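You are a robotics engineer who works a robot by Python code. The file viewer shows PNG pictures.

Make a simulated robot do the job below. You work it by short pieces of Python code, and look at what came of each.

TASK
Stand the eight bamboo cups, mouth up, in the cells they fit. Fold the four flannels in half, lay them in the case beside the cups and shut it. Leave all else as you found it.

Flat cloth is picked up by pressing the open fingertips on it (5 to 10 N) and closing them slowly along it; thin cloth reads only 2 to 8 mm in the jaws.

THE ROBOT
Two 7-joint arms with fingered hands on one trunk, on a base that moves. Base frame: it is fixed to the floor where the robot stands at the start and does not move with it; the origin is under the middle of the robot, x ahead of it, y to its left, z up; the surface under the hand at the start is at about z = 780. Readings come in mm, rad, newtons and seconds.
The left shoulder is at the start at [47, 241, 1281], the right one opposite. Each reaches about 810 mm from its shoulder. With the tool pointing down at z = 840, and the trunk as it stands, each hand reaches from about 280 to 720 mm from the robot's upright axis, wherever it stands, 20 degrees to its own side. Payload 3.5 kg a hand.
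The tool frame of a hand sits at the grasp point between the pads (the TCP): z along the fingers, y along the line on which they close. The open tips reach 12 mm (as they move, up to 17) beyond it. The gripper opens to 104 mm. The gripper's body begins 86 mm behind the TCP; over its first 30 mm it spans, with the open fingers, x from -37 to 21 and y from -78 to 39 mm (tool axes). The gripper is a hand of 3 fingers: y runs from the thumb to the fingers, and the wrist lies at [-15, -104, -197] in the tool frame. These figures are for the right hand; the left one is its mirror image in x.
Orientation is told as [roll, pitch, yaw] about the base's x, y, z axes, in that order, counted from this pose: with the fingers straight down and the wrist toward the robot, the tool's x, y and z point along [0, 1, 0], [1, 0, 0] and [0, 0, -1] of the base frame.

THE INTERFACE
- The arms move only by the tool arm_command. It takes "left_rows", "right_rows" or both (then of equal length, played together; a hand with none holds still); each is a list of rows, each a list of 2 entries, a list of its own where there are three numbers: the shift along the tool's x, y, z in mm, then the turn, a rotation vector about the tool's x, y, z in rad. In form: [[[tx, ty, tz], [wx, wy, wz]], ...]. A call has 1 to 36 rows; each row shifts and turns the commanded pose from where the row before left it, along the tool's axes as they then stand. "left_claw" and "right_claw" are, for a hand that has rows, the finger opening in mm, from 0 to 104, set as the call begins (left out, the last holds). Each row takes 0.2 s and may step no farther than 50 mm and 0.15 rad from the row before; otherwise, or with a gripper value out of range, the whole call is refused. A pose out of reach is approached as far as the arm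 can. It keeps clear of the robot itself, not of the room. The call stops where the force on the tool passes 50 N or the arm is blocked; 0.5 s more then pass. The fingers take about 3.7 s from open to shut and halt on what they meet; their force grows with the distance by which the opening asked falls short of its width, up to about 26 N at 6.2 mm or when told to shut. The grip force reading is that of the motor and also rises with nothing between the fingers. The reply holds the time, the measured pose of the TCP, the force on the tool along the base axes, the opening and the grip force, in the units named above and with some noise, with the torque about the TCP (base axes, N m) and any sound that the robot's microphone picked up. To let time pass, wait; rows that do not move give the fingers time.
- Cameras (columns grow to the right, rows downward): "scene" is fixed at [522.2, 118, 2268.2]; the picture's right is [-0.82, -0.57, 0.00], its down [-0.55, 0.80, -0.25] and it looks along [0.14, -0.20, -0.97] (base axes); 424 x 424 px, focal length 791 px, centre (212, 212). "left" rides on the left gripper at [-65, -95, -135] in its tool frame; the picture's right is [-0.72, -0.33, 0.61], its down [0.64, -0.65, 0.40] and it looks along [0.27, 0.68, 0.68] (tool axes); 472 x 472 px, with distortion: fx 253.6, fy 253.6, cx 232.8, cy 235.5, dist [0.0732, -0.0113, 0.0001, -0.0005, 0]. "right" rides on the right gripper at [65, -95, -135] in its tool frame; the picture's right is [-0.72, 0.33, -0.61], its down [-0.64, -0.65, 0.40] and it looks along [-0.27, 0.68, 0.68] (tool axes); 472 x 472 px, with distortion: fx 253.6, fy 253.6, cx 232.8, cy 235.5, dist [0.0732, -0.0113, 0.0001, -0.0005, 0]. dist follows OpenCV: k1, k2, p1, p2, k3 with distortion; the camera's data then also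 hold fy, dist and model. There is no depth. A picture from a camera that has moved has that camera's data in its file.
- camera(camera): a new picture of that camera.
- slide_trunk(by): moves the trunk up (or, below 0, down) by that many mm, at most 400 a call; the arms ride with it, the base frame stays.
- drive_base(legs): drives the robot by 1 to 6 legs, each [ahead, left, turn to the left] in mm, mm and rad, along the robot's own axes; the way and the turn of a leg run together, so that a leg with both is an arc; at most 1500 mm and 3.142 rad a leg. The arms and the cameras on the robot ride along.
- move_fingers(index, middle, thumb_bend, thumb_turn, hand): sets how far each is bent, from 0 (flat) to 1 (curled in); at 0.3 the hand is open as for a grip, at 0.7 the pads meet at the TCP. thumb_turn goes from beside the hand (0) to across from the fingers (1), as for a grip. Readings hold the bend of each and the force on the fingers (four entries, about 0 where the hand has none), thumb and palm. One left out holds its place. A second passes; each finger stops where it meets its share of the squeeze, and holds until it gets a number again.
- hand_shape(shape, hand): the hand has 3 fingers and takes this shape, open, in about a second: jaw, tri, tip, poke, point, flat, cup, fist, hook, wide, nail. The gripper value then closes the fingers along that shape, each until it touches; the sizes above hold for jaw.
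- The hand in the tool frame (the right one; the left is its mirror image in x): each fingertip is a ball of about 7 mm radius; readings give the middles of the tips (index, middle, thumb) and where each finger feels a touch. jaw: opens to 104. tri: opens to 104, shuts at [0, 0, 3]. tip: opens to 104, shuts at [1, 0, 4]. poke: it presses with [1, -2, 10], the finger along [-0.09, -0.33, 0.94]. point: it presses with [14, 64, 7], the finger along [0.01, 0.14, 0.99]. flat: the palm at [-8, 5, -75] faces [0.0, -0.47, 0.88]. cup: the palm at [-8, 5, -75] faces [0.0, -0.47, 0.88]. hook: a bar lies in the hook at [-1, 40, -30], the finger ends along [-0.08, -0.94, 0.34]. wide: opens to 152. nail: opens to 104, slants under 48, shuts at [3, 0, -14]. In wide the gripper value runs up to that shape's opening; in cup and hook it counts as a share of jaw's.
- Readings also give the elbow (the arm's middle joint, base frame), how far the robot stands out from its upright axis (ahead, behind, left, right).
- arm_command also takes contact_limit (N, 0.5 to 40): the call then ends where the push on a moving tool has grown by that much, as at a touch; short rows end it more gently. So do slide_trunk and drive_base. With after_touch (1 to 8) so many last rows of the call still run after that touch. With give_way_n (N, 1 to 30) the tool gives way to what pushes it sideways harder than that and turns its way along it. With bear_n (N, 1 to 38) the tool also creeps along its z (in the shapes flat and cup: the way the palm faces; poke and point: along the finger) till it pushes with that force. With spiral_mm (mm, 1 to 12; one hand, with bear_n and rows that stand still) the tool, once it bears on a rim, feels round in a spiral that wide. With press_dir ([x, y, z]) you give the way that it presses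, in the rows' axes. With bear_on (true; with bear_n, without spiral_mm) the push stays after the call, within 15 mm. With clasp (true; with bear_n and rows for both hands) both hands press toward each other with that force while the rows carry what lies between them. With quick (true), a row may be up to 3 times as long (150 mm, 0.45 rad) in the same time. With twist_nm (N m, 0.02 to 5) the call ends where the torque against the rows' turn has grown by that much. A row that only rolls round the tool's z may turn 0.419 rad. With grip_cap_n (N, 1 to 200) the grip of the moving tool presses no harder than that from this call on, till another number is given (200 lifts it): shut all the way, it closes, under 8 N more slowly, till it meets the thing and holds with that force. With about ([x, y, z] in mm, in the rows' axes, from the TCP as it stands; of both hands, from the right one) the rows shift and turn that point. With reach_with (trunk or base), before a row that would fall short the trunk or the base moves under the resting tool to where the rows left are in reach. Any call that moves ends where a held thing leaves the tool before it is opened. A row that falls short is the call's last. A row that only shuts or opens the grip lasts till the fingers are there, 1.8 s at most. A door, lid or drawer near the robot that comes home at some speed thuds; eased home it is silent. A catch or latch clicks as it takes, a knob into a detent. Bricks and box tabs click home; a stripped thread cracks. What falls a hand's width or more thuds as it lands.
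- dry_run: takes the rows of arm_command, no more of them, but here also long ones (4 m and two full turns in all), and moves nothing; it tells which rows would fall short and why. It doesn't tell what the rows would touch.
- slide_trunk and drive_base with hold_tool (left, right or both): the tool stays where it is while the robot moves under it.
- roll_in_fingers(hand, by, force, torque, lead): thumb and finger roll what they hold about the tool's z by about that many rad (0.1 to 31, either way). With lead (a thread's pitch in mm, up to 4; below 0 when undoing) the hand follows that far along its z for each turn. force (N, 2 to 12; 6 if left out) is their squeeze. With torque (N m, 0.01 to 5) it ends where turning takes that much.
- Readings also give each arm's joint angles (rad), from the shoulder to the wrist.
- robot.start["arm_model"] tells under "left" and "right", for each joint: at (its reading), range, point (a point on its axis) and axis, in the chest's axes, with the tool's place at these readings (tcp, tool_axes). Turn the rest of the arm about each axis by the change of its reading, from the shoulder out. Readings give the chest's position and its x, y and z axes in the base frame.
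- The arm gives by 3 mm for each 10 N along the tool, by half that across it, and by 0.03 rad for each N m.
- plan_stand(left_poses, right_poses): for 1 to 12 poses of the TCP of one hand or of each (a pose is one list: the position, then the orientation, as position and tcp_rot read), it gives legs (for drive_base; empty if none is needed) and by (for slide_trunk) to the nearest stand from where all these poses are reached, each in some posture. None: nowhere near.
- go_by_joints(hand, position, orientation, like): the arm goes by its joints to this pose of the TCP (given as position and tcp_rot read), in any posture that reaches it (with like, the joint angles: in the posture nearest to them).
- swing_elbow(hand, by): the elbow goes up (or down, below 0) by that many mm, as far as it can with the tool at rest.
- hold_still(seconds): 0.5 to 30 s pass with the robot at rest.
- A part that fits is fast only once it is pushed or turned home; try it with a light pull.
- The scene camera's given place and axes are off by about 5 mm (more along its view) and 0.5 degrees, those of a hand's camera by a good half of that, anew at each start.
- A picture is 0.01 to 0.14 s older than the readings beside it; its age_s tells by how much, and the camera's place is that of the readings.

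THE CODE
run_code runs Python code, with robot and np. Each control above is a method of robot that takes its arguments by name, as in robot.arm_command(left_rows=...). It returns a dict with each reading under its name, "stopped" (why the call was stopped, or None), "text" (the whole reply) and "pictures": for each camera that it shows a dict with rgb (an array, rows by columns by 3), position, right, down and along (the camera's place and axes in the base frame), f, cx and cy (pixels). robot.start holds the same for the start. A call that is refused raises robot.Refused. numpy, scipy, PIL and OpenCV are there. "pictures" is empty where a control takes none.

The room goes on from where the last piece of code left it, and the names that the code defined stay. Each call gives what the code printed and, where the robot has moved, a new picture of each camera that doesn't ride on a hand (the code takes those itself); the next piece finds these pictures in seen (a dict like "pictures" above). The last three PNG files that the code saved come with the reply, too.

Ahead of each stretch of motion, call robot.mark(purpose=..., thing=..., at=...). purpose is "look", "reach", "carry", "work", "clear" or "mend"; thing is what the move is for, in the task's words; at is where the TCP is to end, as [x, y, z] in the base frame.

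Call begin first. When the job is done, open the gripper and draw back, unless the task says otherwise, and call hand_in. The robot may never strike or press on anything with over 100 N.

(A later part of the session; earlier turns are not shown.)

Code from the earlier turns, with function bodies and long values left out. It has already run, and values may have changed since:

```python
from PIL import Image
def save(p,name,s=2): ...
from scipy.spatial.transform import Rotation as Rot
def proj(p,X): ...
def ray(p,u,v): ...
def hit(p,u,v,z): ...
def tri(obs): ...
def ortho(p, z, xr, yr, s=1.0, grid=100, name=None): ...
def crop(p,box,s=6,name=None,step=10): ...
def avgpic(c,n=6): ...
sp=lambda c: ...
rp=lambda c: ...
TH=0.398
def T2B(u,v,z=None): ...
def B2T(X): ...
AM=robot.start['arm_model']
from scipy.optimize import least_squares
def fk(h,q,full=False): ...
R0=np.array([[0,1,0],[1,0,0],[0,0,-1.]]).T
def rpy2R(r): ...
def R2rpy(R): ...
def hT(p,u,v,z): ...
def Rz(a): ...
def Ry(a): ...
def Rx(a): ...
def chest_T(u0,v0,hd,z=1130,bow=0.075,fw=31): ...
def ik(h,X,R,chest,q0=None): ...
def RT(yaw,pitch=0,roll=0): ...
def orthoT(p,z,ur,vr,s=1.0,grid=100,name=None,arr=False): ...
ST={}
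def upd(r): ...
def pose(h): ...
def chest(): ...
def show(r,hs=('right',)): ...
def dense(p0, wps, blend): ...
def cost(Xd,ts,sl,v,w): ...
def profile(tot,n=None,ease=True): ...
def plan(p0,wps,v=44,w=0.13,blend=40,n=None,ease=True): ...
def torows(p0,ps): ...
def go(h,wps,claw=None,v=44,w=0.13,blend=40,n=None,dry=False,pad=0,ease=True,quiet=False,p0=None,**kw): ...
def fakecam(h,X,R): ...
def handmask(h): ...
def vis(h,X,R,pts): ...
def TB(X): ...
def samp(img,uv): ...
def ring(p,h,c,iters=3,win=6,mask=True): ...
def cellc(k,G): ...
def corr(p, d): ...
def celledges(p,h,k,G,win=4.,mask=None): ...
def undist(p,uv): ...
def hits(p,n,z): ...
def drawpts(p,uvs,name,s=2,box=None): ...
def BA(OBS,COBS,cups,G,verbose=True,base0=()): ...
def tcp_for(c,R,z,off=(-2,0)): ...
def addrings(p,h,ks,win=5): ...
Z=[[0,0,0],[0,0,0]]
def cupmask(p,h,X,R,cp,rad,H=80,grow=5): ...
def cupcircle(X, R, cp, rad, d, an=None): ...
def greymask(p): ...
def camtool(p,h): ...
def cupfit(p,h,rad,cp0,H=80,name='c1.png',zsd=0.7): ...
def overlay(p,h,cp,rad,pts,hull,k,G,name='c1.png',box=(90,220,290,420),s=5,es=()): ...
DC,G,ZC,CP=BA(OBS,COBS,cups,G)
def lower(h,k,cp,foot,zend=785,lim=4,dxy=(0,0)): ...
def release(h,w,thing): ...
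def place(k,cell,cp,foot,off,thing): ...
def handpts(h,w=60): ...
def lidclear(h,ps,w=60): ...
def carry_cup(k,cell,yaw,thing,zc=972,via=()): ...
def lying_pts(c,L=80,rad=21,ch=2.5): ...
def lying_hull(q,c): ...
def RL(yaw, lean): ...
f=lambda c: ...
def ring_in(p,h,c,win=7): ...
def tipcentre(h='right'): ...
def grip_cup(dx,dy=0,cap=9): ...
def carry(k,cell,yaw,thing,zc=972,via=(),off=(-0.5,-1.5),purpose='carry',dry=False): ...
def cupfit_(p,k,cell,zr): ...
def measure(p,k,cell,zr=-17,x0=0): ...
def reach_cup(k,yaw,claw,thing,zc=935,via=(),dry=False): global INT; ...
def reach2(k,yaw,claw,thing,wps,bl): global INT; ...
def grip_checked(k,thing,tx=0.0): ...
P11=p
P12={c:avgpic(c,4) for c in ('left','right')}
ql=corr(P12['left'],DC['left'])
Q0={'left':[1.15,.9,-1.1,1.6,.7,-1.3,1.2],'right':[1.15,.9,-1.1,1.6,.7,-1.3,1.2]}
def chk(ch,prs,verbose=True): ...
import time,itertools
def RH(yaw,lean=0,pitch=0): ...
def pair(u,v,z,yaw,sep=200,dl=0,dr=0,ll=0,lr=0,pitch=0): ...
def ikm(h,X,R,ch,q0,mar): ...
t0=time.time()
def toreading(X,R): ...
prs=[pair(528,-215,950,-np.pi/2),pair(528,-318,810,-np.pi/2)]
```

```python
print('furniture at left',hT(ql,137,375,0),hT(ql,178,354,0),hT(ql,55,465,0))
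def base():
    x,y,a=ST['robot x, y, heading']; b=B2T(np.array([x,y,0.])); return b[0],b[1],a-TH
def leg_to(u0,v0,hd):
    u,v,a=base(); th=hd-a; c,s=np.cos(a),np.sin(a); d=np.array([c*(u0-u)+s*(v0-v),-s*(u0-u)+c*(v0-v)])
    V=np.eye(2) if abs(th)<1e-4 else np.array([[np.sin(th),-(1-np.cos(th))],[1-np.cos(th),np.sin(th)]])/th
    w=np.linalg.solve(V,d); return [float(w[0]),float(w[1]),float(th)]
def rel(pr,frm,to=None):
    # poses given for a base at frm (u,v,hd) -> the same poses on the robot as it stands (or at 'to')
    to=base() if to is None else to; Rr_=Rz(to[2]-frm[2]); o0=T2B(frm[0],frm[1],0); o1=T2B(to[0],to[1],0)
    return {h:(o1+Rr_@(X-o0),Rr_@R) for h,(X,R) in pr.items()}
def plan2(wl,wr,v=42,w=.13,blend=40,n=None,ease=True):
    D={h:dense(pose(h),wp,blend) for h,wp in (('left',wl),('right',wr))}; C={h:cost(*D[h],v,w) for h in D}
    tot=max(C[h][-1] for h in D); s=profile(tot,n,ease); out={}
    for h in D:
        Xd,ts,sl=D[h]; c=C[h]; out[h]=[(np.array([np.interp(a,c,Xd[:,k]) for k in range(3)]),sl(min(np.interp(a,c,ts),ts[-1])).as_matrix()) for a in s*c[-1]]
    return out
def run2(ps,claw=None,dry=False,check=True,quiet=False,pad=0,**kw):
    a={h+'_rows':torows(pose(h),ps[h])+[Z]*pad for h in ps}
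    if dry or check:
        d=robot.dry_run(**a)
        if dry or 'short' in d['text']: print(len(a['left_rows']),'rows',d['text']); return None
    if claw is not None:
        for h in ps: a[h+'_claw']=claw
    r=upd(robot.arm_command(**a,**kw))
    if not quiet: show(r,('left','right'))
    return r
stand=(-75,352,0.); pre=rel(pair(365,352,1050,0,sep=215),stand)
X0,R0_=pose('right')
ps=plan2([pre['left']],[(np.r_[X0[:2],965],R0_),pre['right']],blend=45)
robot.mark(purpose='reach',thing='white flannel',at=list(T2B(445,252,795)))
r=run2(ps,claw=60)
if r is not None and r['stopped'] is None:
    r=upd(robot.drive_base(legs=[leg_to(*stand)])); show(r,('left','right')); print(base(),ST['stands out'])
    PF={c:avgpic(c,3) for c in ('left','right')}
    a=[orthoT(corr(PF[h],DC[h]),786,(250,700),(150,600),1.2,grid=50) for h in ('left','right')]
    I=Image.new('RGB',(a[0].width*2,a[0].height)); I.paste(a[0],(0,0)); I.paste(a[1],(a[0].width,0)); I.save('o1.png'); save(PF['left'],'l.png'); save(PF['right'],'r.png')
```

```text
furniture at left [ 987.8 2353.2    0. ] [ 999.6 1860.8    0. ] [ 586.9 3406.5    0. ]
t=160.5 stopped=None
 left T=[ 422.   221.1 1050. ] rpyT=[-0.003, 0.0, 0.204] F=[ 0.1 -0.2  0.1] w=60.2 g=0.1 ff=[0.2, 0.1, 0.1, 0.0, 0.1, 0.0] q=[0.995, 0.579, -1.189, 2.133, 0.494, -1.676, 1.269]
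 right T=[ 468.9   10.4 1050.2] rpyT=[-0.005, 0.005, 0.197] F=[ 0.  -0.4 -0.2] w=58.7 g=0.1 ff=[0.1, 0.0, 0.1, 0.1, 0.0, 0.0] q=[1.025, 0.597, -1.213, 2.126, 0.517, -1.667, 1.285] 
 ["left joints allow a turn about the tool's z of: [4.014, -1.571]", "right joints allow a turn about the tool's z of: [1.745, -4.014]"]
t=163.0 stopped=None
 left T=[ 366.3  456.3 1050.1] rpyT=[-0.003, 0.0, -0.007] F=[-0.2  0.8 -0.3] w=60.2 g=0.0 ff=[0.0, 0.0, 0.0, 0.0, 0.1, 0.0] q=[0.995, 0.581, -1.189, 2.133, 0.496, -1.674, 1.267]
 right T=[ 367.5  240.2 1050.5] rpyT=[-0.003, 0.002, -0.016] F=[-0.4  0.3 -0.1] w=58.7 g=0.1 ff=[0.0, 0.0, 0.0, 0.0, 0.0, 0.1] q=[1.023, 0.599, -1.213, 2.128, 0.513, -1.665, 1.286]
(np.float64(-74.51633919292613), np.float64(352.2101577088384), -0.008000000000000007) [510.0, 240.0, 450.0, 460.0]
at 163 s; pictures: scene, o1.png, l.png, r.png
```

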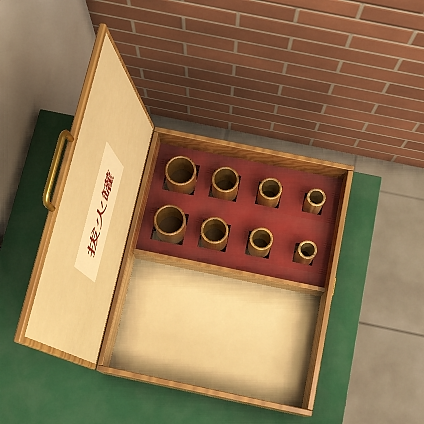

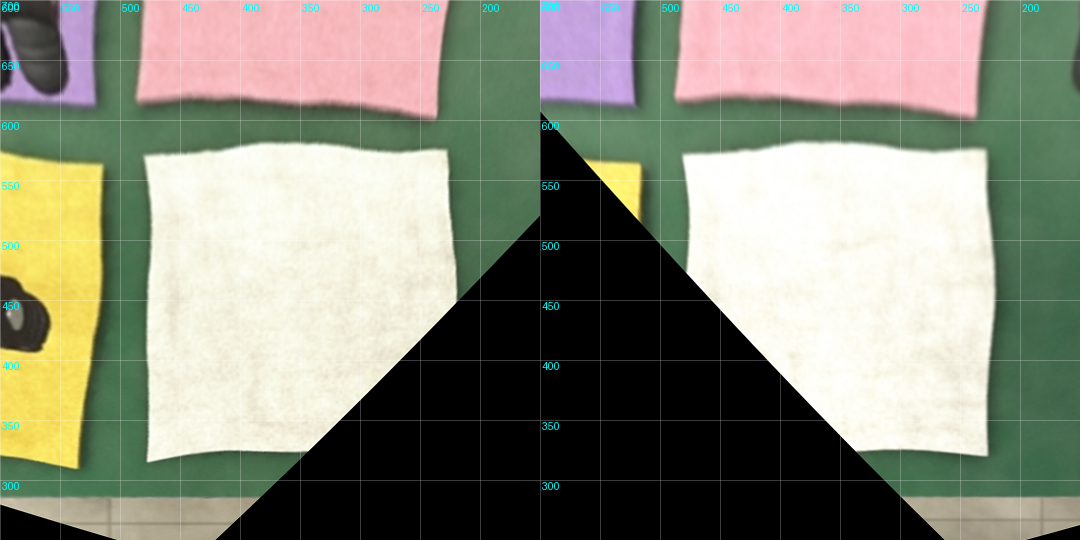

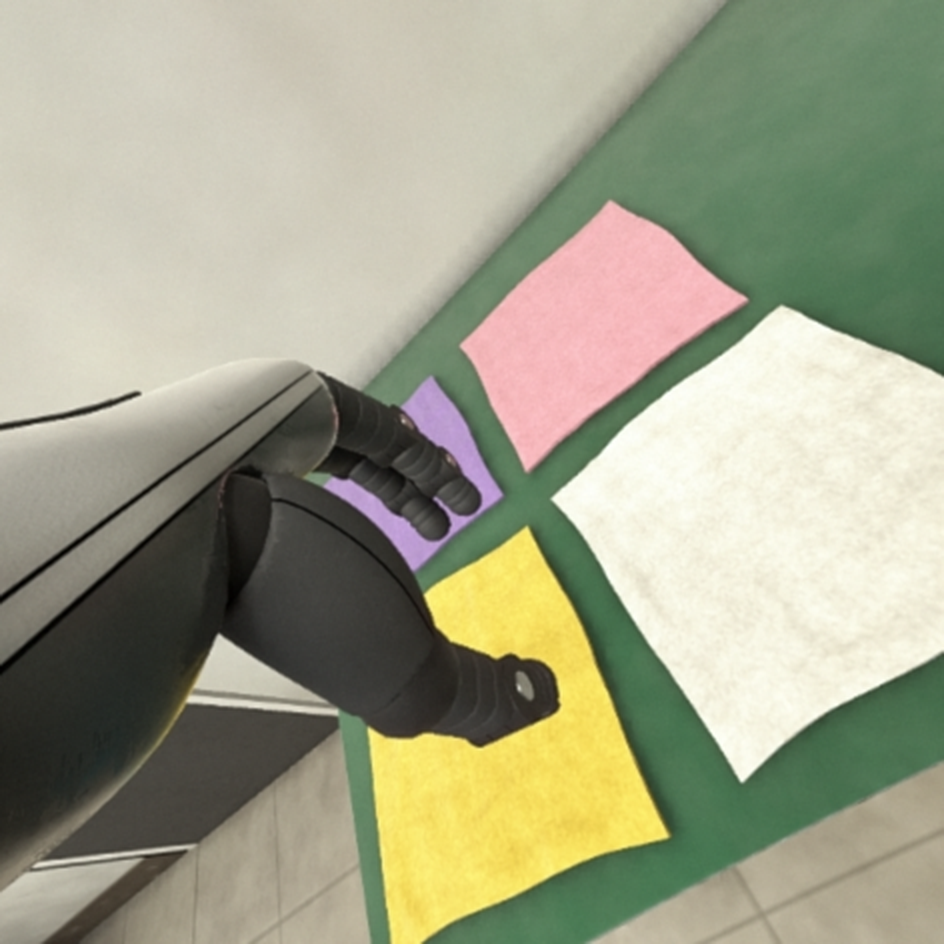

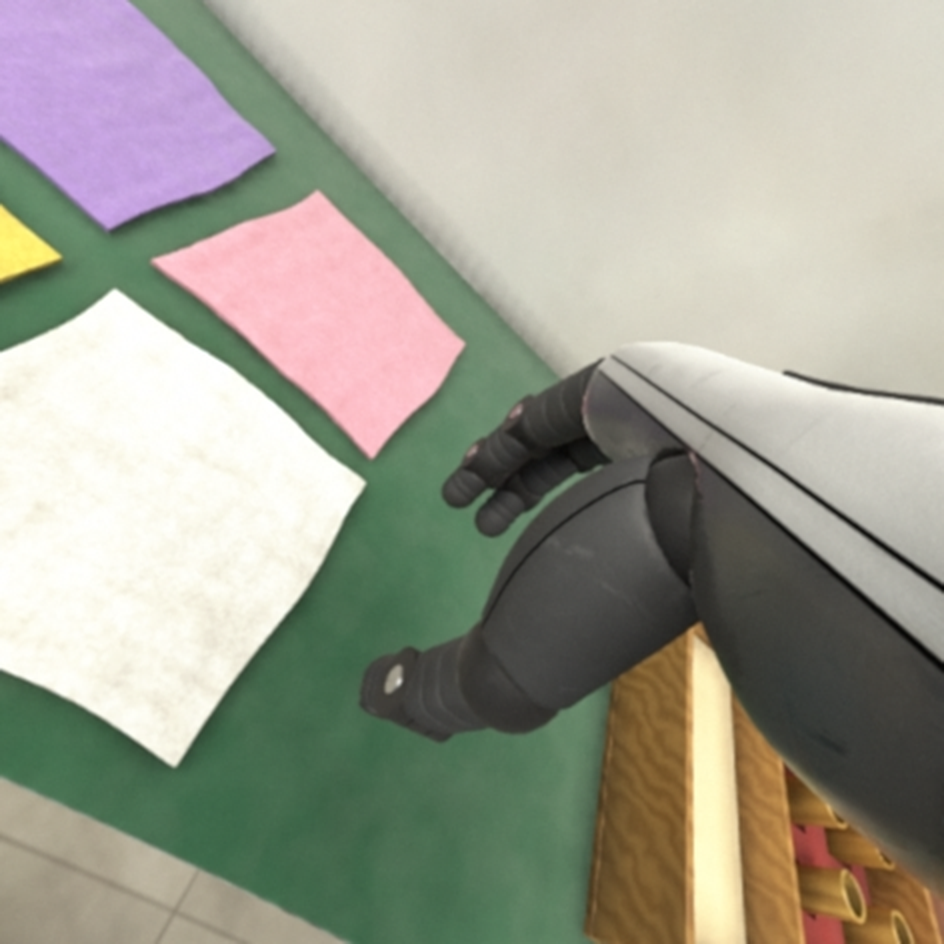

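```python
robot.mark(purpose='reach',thing='white flannel',at=list(T2B(449,249,795)))
r=upd(robot.slide_trunk(by=-160)); show(r,('left','right')); print(ST['chest position'],ST['stands out'])
tg=pair(447.5,349,805,0.012,sep=200,pitch=0.012)
up=lambda p_,dz:(p_[0]+[0,0,dz],p_[1])
ps=plan2([up(tg['left'],25),tg['left']],[up(tg['right'],25),tg['right']],v=32,blend=20)
r=run2(ps)
PG={c:avgpic(c,2) for c in ('left','right')}
def two(PG,name='h.png',s=2):
    I=Image.fromarray(np.hstack([PG['left']['rgb'],PG['right']['rgb']])); I.resize((int(I.width*s),int(I.height*s)),Image.LANCZOS).save(name)
two(PG,s=1.6); print(ST['left_fingertips'],ST['right_fingertips'])
```

```text
t=165.5 stopped=None
 left T=[365.8 456.3 890.8] rpyT=[-0.003, 0.002, -0.009] F=[-0.5  0.2  0.3] w=60.2 g=0.0 ff=[0.1, 0.0, 0.0, 0.0, 0.1, 0.1] q=[0.705, 0.396, -0.815, 2.274, 0.213, -1.906, 0.941]
 right T=[367.2 240.5 891.2] rpyT=[0.0, 0.0, -0.014] F=[ 0.   0.2 -0.5] w=58.7 g=0.0 ff=[0.1, 0.0, 0.1, 0.1, 0.1, 0.0] q=[0.723, 0.419, -0.824, 2.272, 0.23, -1.901, 0.963]
[-153.0, 318.6, 1173.0] [510.0, 240.0, 410.0, 420.0]
t=167.1 stopped=None
 left T=[446.8 448.8 804.1] rpyT=[0.0, 0.01, 0.01] F=[0.6 0.7 0.2] w=60.2 g=0.0 ff=[0.0, 0.0, 0.1, 0.0, 0.0, 0.0] q=[0.705, 0.337, -0.841, 1.822, 0.15, -1.518, 0.883]
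 right T=[449.  248.  803.8] rpyT=[-0.007, 0.016, 0.007] F=[ 0.4  0.3 -0.2] w=58.7 g=0.1 ff=[0.1, 0.0, 0.0, 0.0, 0.0, 0.0] q=[0.726, 0.361, -0.853, 1.812, 0.188, -1.496, 0.867] 
 ["left joints allow a turn about the tool's z of: [2.618, -1.222]", "right joints allow a turn about the tool's z of: [1.222, -2.618]"]
[[-6.2, 36.8, 4.6], [10.8, 37.1, 4.2], [-0.6, -36.0, 3.5]] [[6.3, 36.3, 4.1], [-10.5, 37.9, 4.5], [0.2, -38.3, 3.0]]
at 167 s; pictures: scene, h.png
```

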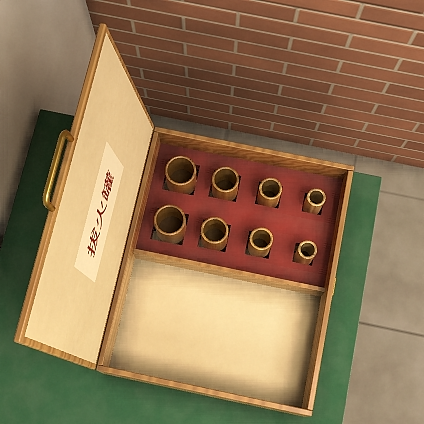

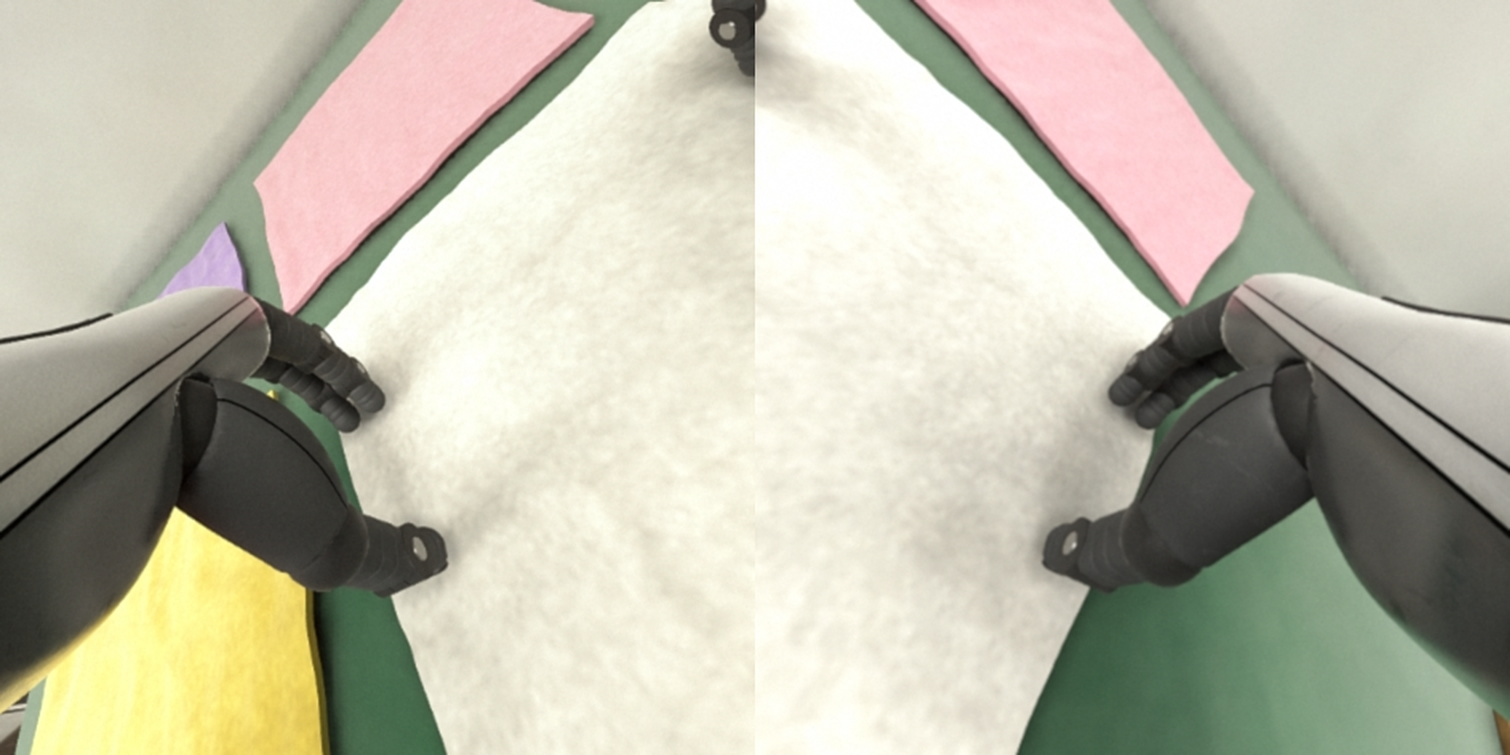

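```python
robot.mark(purpose='work',thing='white flannel',at=list(T2B(449,249,793)))
r=upd(robot.arm_command(left_rows=[[[0,0,5],[0,0,0]]]+[Z]*4,right_rows=[[[0,0,5],[0,0,0]]]+[Z]*4,bear_n=7)); show(r,('left','right'))
```

```text
t=168.4 stopped=None
 left T=[447.4 448.9 794.2] rpyT=[0.0, 0.002, 0.012] F=[0.1 1.  7.5] w=60.3 g=0.1 ff=[0.0, 0.0, 0.0, 0.0, 0.0, 0.0] q=[0.689, 0.337, -0.848, 1.799, 0.129, -1.48, 0.89]
 right T=[448.8 247.7 793.9] rpyT=[-0.005, 0.005, 0.003] F=[ 0.5 -1.6  6.4] w=60.5 g=0.1 ff=[0.0, 0.0, 0.0, 0.0, 0.0, 0.0] q=[0.707, 0.361, -0.86, 1.794, 0.166, -1.461, 0.876] 
 ['left_mean force: [-0.1, 0.63, 4.43]', 'right_mean force: [-0.11, -1.76, 4.94]', "left joints allow a turn about the tool's z of: [2.618, -1.396]", "right joints allow a turn about the tool's z of: [1.396, -2.443]"]
at 168 s; pictures: scene
```

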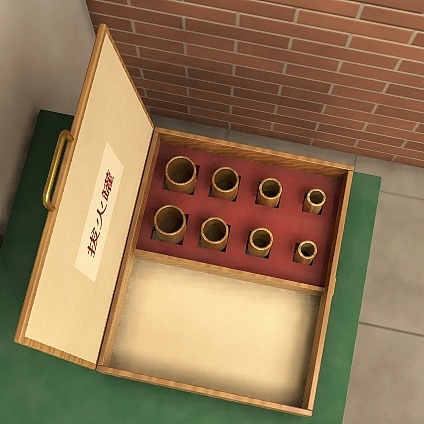

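```python
r=upd(robot.arm_command(left_rows=[Z]*14,right_rows=[Z]*14,left_claw=0,right_claw=0,bear_n=7,grip_cap_n=200)); show(r,('left','right'))
PH={c:avgpic(c,2) for c in ('left','right')}; two(PH,s=1.6); print(ST['left_fingertips'],ST['right_fingertips'])
```

```text
t=174.3 stopped=None
 left T=[447.2 447.3 796.4] rpyT=[-0.005, 0.002, 0.01] F=[ 1.1 -1.5  7.1] w=4.9 g=26.4 ff=[0.1, 0.0, 0.2, 0.0, 0.0, 0.0] q=[0.691, 0.333, -0.845, 1.805, 0.133, -1.487, 0.888]
 right T=[448.9 252.1 793.5] rpyT=[0.003, 0.007, 0.017] F=[-1.2  6.2  7.2] w=3.9 g=25.7 ff=[0.1, 0.0, 0.1, 0.0, 0.0, 0.0] q=[0.709, 0.358, -0.86, 1.791, 0.176, -1.45, 0.869] 
 ['left_mean force: [1.0, -0.83, 7.5]', 'right_mean force: [-0.14, 3.28, 7.48]', "left joints allow a turn about the tool's z of: [2.618, -1.222]", "right joints allow a turn about the tool's z of: [1.396, -2.443]"]
[[-5.9, 8.4, 3.7], [10.3, 12.4, 1.5], [1.9, 4.2, -1.7]] [[5.0, 7.6, 4.3], [-11.1, 9.0, 1.3], [-2.3, 2.5, -1.1]]
at 174 s; pictures: scene, h.png
```

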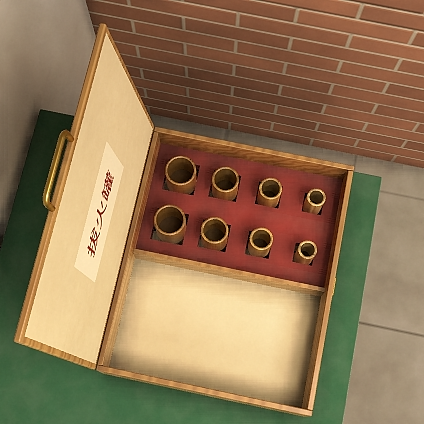

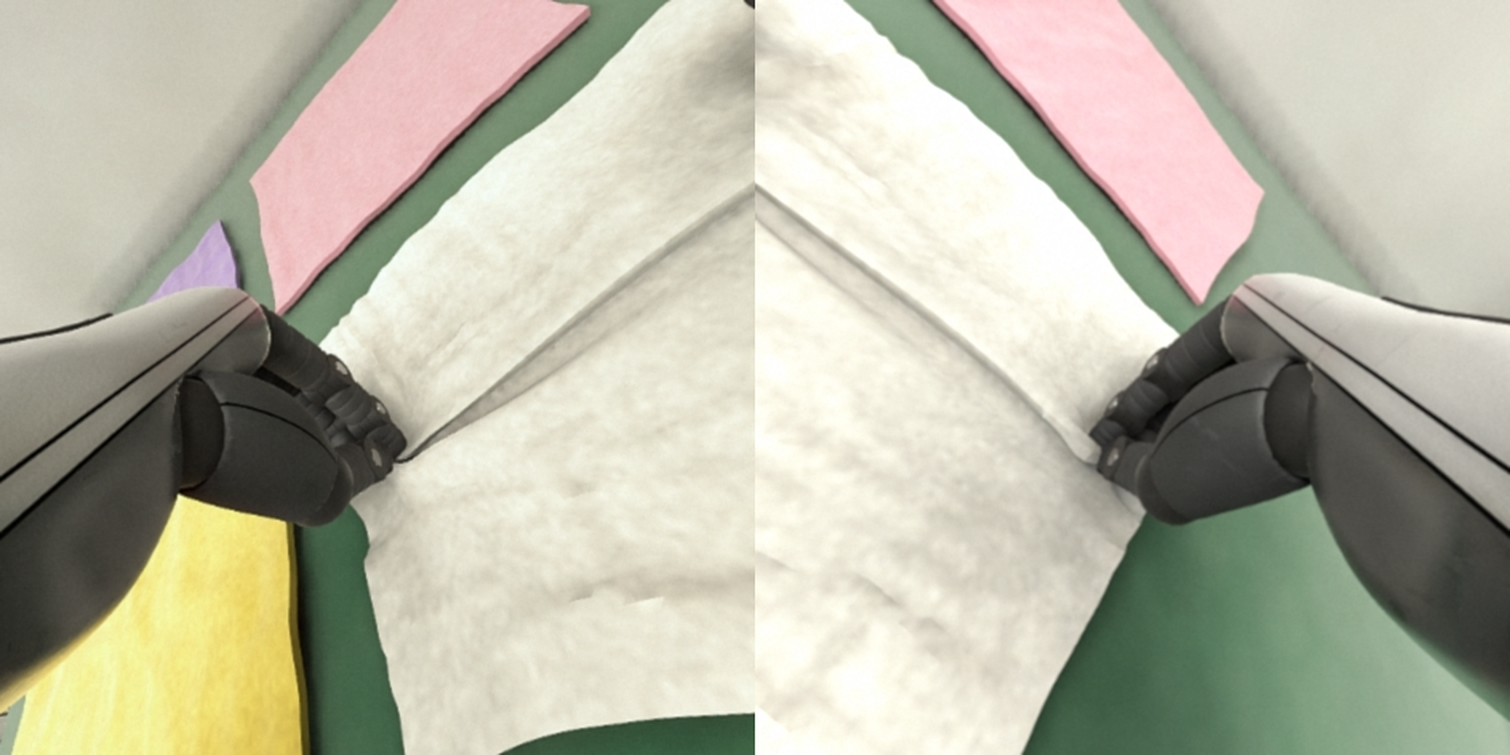

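```python
def two_ortho(PF,z,ur,vr,s=1.4,name='o1.png'):
    a=[orthoT(corr(PF[h],DC[h]),z,ur,vr,s,grid=50) for h in ('left','right')]
    I=Image.new('RGB',(a[0].width*2,a[0].height)); I.paste(a[0],(0,0)); I.paste(a[1],(a[0].width,0)); I.save(name)
two_ortho(PH,786,(290,630),(180,520),2)
```

```text
at 174 s; pictures: o1.png
```

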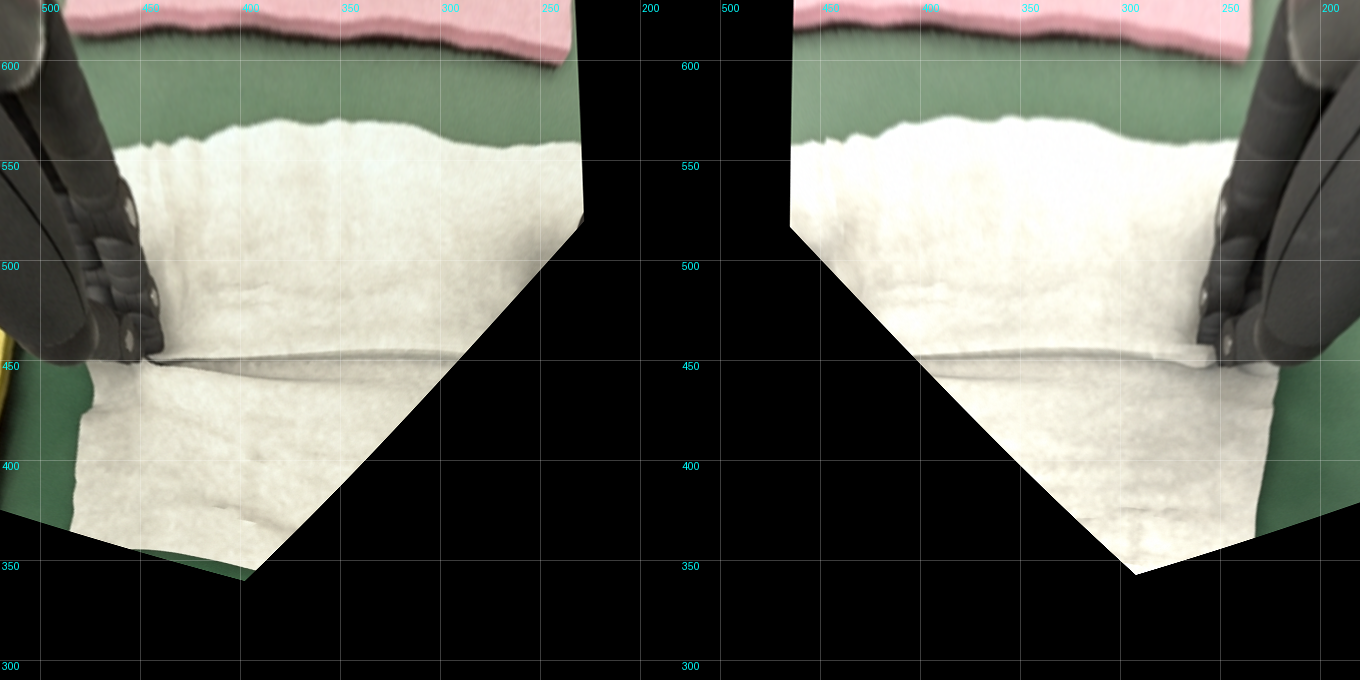

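```python
tg=pair(448,349.5,945,0.012,sep=191)
ps=plan2([tg['left']],[tg['right']],v=18)
robot.mark(purpose='work',thing='white flannel',at=list(tg['right'][0]))
r=run2(ps)
PI={c:avgpic(c,2) for c in ('left','right')}; two(PI,s=1.6); print(ST['left_fingertips'],ST['right_fingertips'])
```

```text
t=175.3 stopped=stopped in row 3 (left hand): the held thing left the tool; the commanded pose is now the measured one
 left T=[446.6 447.8 831.4] rpyT=[0.0, 0.011, 0.01] F=[-0.2  0.2 -0.8] w=0.0 g=0.1 ff=[0.1, 0.0, 0.0, 0.0, 0.1, 0.1] q=[0.737, 0.326, -0.813, 1.873, 0.175, -1.6, 0.866]
 right T=[449.1 248.7 828.9] rpyT=[-0.005, 0.014, 0.012] F=[-0.5  0.2 -0.3] w=2.9 g=26.0 ff=[0.1, 0.0, 0.1, 0.1, 0.0, 0.0] q=[0.754, 0.354, -0.827, 1.859, 0.216, -1.566, 0.846] 
 ["left joints allow a turn about the tool's z of: [2.793, -1.047]", "right joints allow a turn about the tool's z of: [1.047, -2.618]", 'stopped in row 3 (left hand): the held thing left the tool; the commanded pose is now the measured one']
[[-7.4, 3.2, 4.8], [11.1, 13.0, 4.1], [3.9, 3.9, 0.8]] [[4.0, 6.9, 3.0], [-11.3, 7.1, 0.8], [-2.6, 2.1, -1.8]]
at 175 s; pictures: scene, h.png
```

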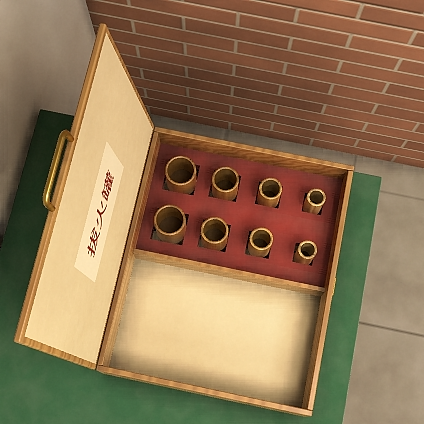

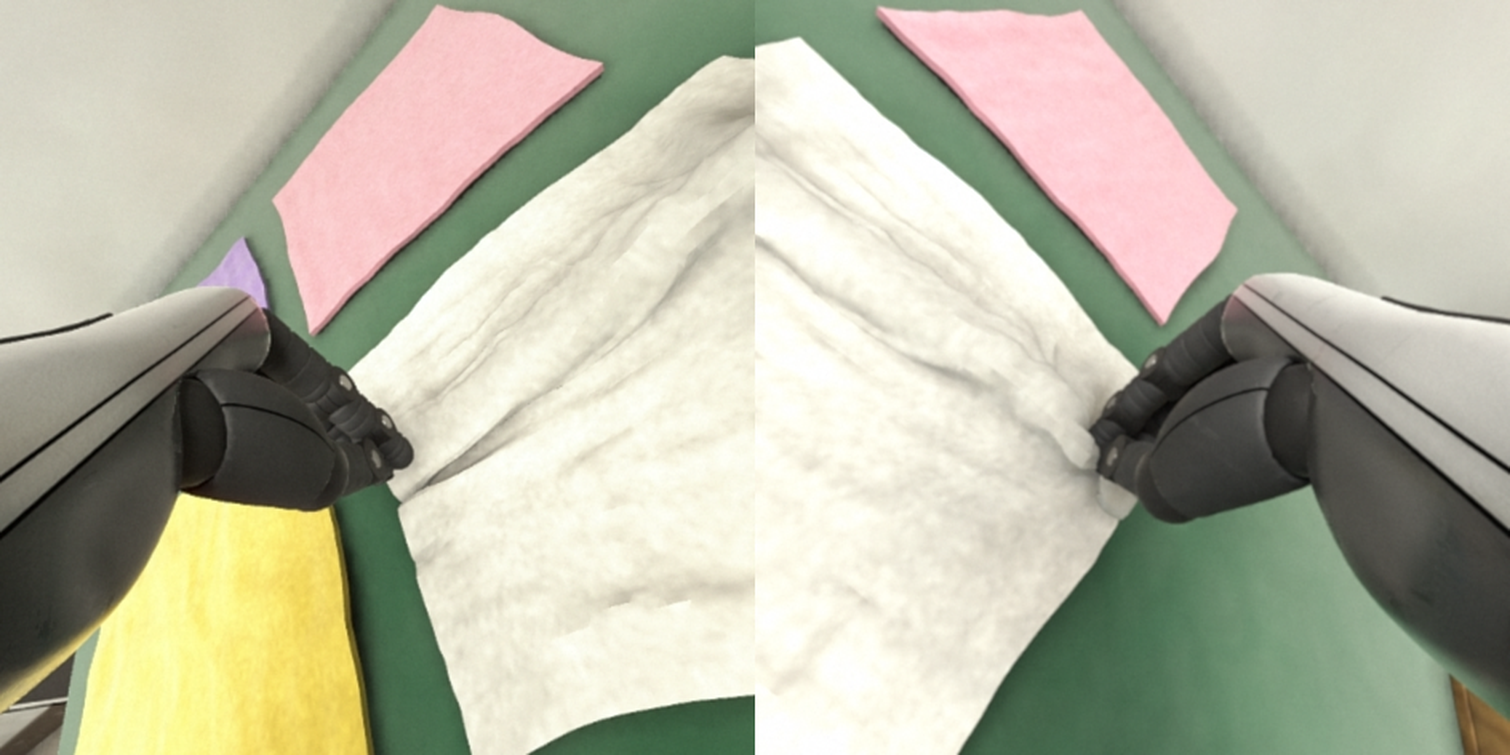

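```python
PI={c:avgpic(c,5) for c in ('left','right')}
two_ortho(PI,786,(290,630),(180,520),2)
crop(PI['left'],(190,220,370,400),5,'c1.png'); crop(PH['left'],(190,220,370,400),5,'c2.png')
```

```text
at 175 s; pictures: o1.png, c1.png, c2.png
```

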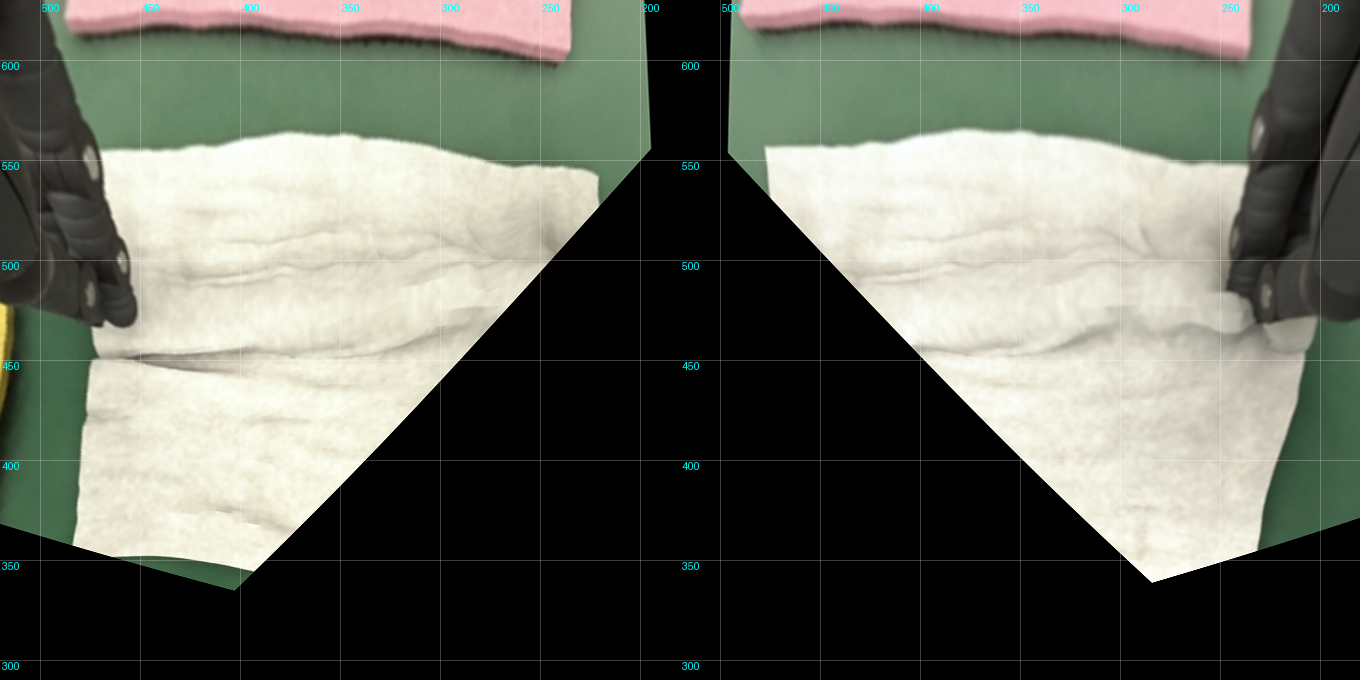

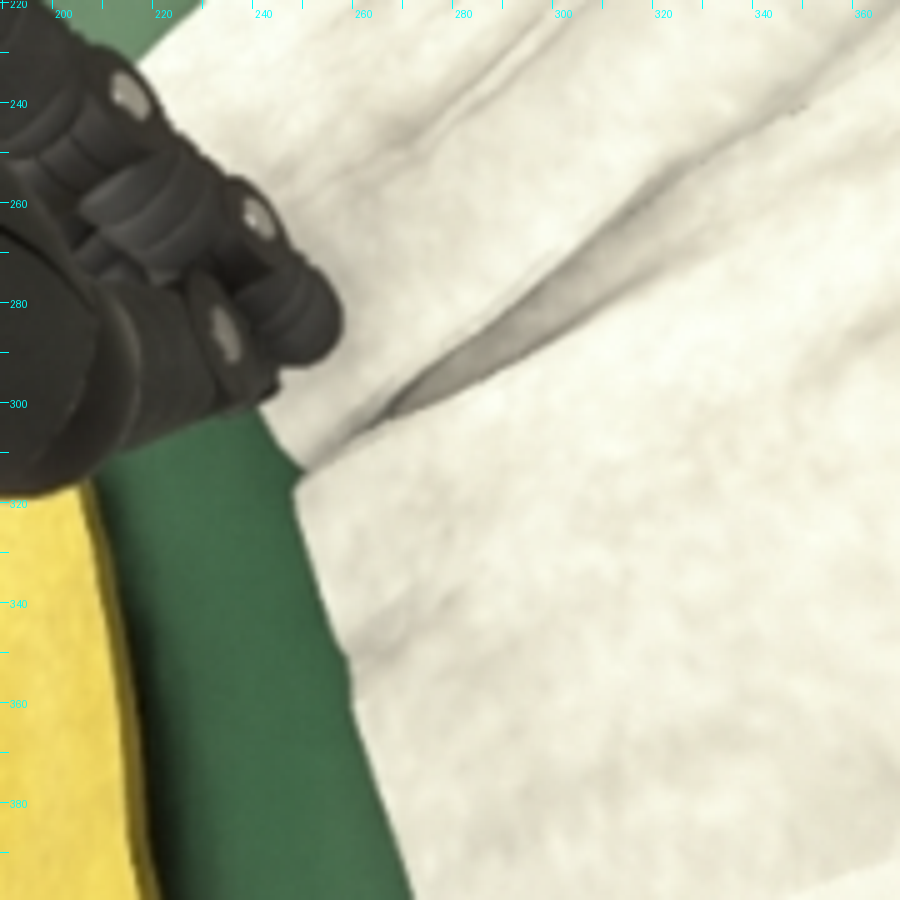

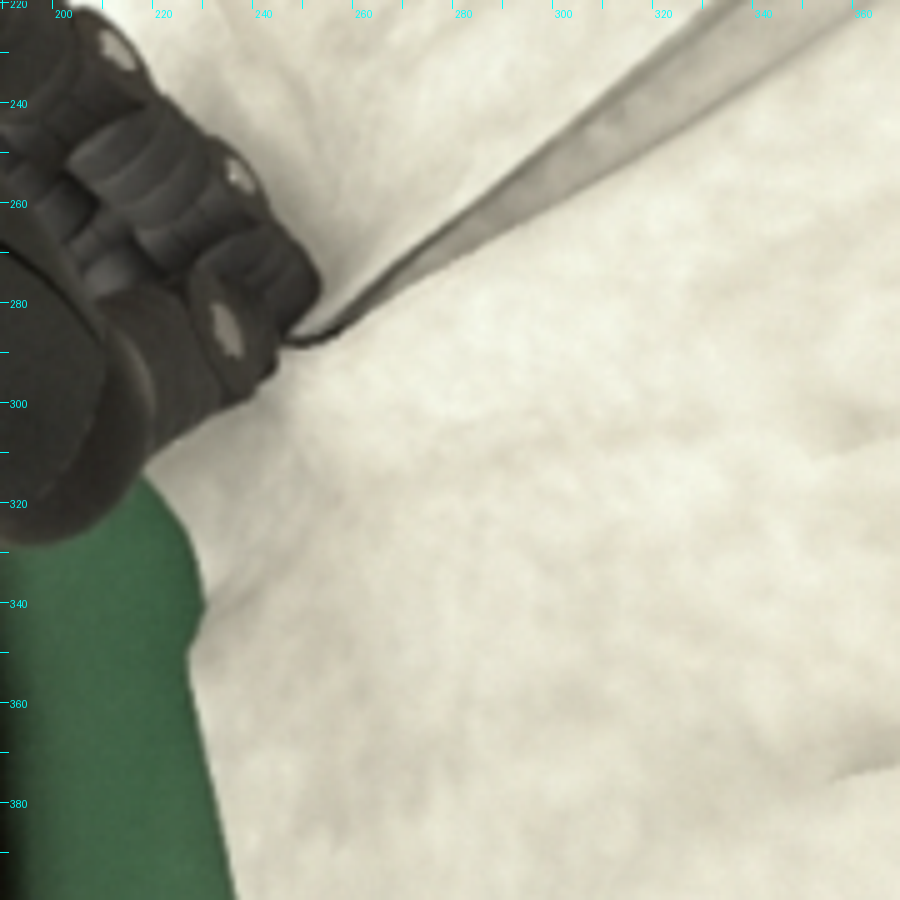

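```python
robot.mark(purpose='mend',thing='white flannel',at=list(T2B(455,249,812)))
tg=pair(457,349,815,0.0,sep=200)
ps=plan2([tg['left']],[tg['right']],n=4)
r=run2(ps,claw=50,pad=5)
PJ={c:avgpic(c,3) for c in ('left','right')}; two(PJ,s=1.6); two_ortho(PJ,786,(290,630),(180,520),2); print(ST['left_fingertips'],ST['right_fingertips'])
```

```text
t=177.4 stopped=None
 left T=[456.7 449.2 815.2] rpyT=[0.002, 0.002, 0.002] F=[-0.1 -0.2  0.6] w=49.8 g=0.1 ff=[0.0, 0.0, 0.1, 0.1, 0.0, 0.0] q=[0.728, 0.326, -0.82, 1.81, 0.162, -1.524, 0.853]
 right T=[456.8 249.5 814.9] rpyT=[-0.002, -0.002, 0.003] F=[-0.1 -0.1 -0.4] w=47.9 g=0.1 ff=[0.1, 0.0, 0.0, 0.1, 0.1, 0.0] q=[0.74, 0.347, -0.836, 1.812, 0.187, -1.504, 0.855] 
 ['left_mean force: [-0.02, -0.11, 0.61]', 'right_mean force: [-0.21, -0.22, -0.52]', "left joints allow a turn about the tool's z of: [2.618, -1.222]", "right joints allow a turn about the tool's z of: [1.222, -2.618]"]
[[-6.2, 32.3, 3.9], [11.2, 32.1, 4.0], [0.3, -32.6, 3.7]] [[6.1, 32.1, 4.1], [-10.3, 32.2, 4.4], [0.0, -32.8, 3.6]]
at 177 s; pictures: scene, h.png, o1.png
```

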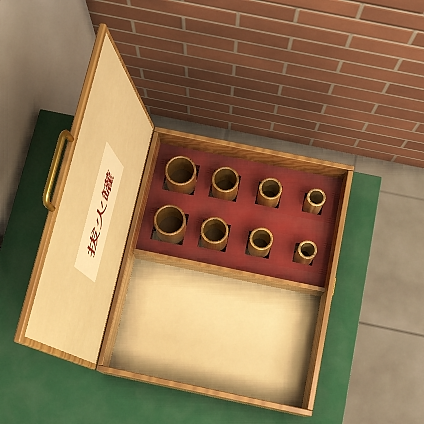

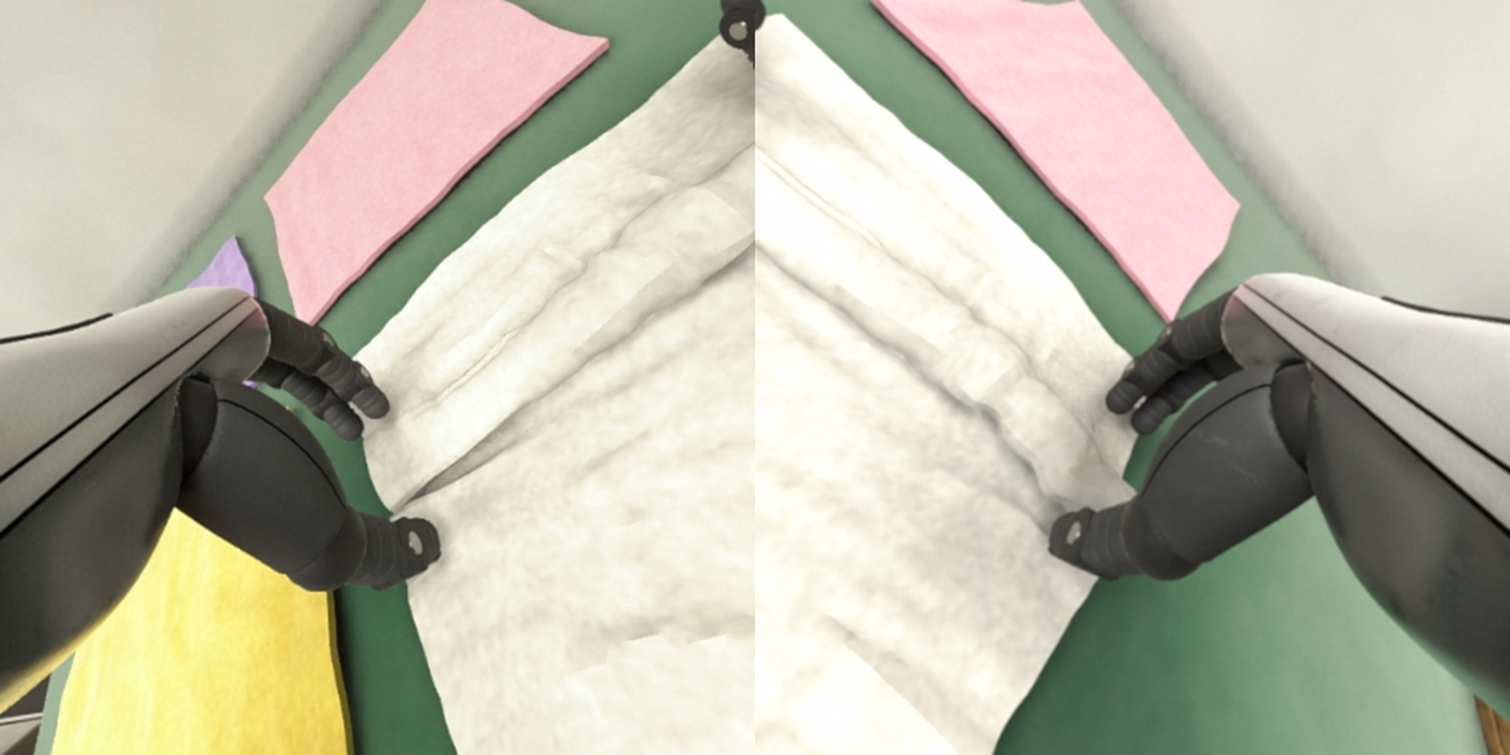

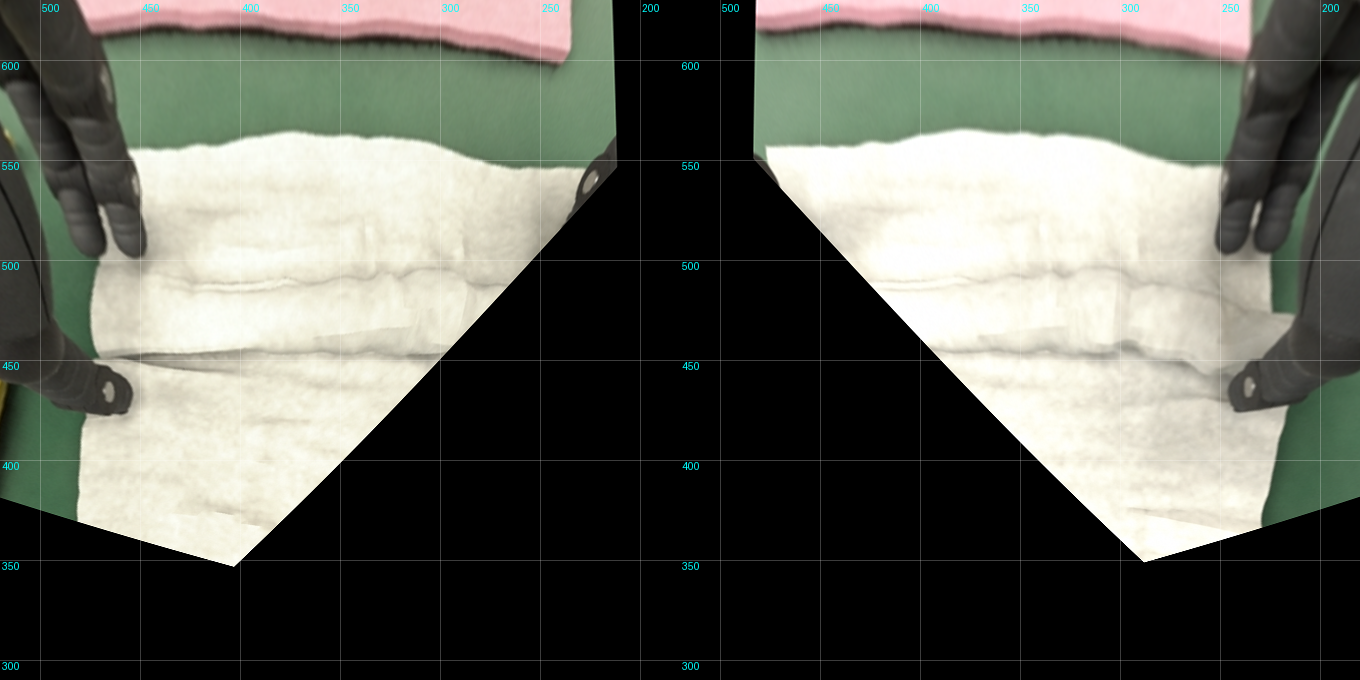

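```python
tl=(T2B(464,447,799),RT(0,0.008)); tr=(T2B(458,251,799),RT(0,0.008))
ps=plan2([tl],[tr],n=3)
r=run2(ps,pad=4,bear_n=6); print(ST['left_moment'],ST['right_moment'])
r=upd(robot.arm_command(left_rows=[Z]*10,right_rows=[Z]*10,left_claw=102,right_claw=102,bear_n=6)); show(r,('left','right'))
PK={c:avgpic(c,3) for c in ('left','right')}; two(PK,s=1.6); two_ortho(PK,786,(290,630),(180,520),2); print(ST['left_fingertips'],ST['right_fingertips'])
```

```text
t=179.3 stopped=None
 left T=[463.8 446.9 794.2] rpyT=[0.002, 0.0, 0.0] F=[-2.9  0.9  7.4] w=49.8 g=0.1 ff=[0.0, 0.0, 0.1, 0.0, 0.0, 0.1] q=[0.716, 0.309, -0.831, 1.731, 0.14, -1.449, 0.852]
 right T=[458.6 250.7 794.2] rpyT=[0.002, 0.002, -0.005] F=[ 0.6 -0.3  5.7] w=50.1 g=0.0 ff=[0.1, 0.1, 0.0, 0.0, 0.0, 0.1] q=[0.716, 0.337, -0.845, 1.756, 0.159, -1.447, 0.866] 
 ['left_mean force: [-2.33, 1.24, 6.88]', 'right_mean force: [-0.38, -0.85, 6.42]', "left joints allow a turn about the tool's z of: [2.269, -1.92]", "right joints allow a turn about the tool's z of: [1.745, -2.443]"]
[-0.05, 0.02, -0.06] [-0.06, -0.2, -0.04]
t=186.6 stopped=None
 left T=[465.1 446.4 792.8] rpyT=[-0.002, -0.007, -0.002] F=[-1.1  0.5  6.4] w=92.7 g=0.1 ff=[0.0, 0.1, 0.1, 0.0, 0.1, 0.0] q=[0.71, 0.309, -0.829, 1.728, 0.134, -1.435, 0.85]
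 right T=[459.1 251.  793.9] rpyT=[0.005, -0.004, -0.007] F=[ 0.1 -0.6  6.2] w=96.0 g=0.0 ff=[0.0, 0.0, 0.1, 0.1, 0.0, 0.1] q=[0.712, 0.335, -0.843, 1.754, 0.155, -1.44, 0.867] 
 ['left_mean force: [-0.01, 0.83, 5.86]', 'right_mean force: [-0.76, -0.53, 6.19]', "left joints allow a turn about the tool's z of: [2.269, -1.92]", "right joints allow a turn about the tool's z of: [1.745, -2.443]"]
[[-5.6, 58.0, 2.4], [11.0, 57.8, 2.9], [-0.1, -53.7, 1.1]] [[5.5, 46.7, 6.1], [-11.5, 60.6, 3.8], [0.2, -59.5, 2.0]]
at 192 s; pictures: scene, h.png, o1.png
```

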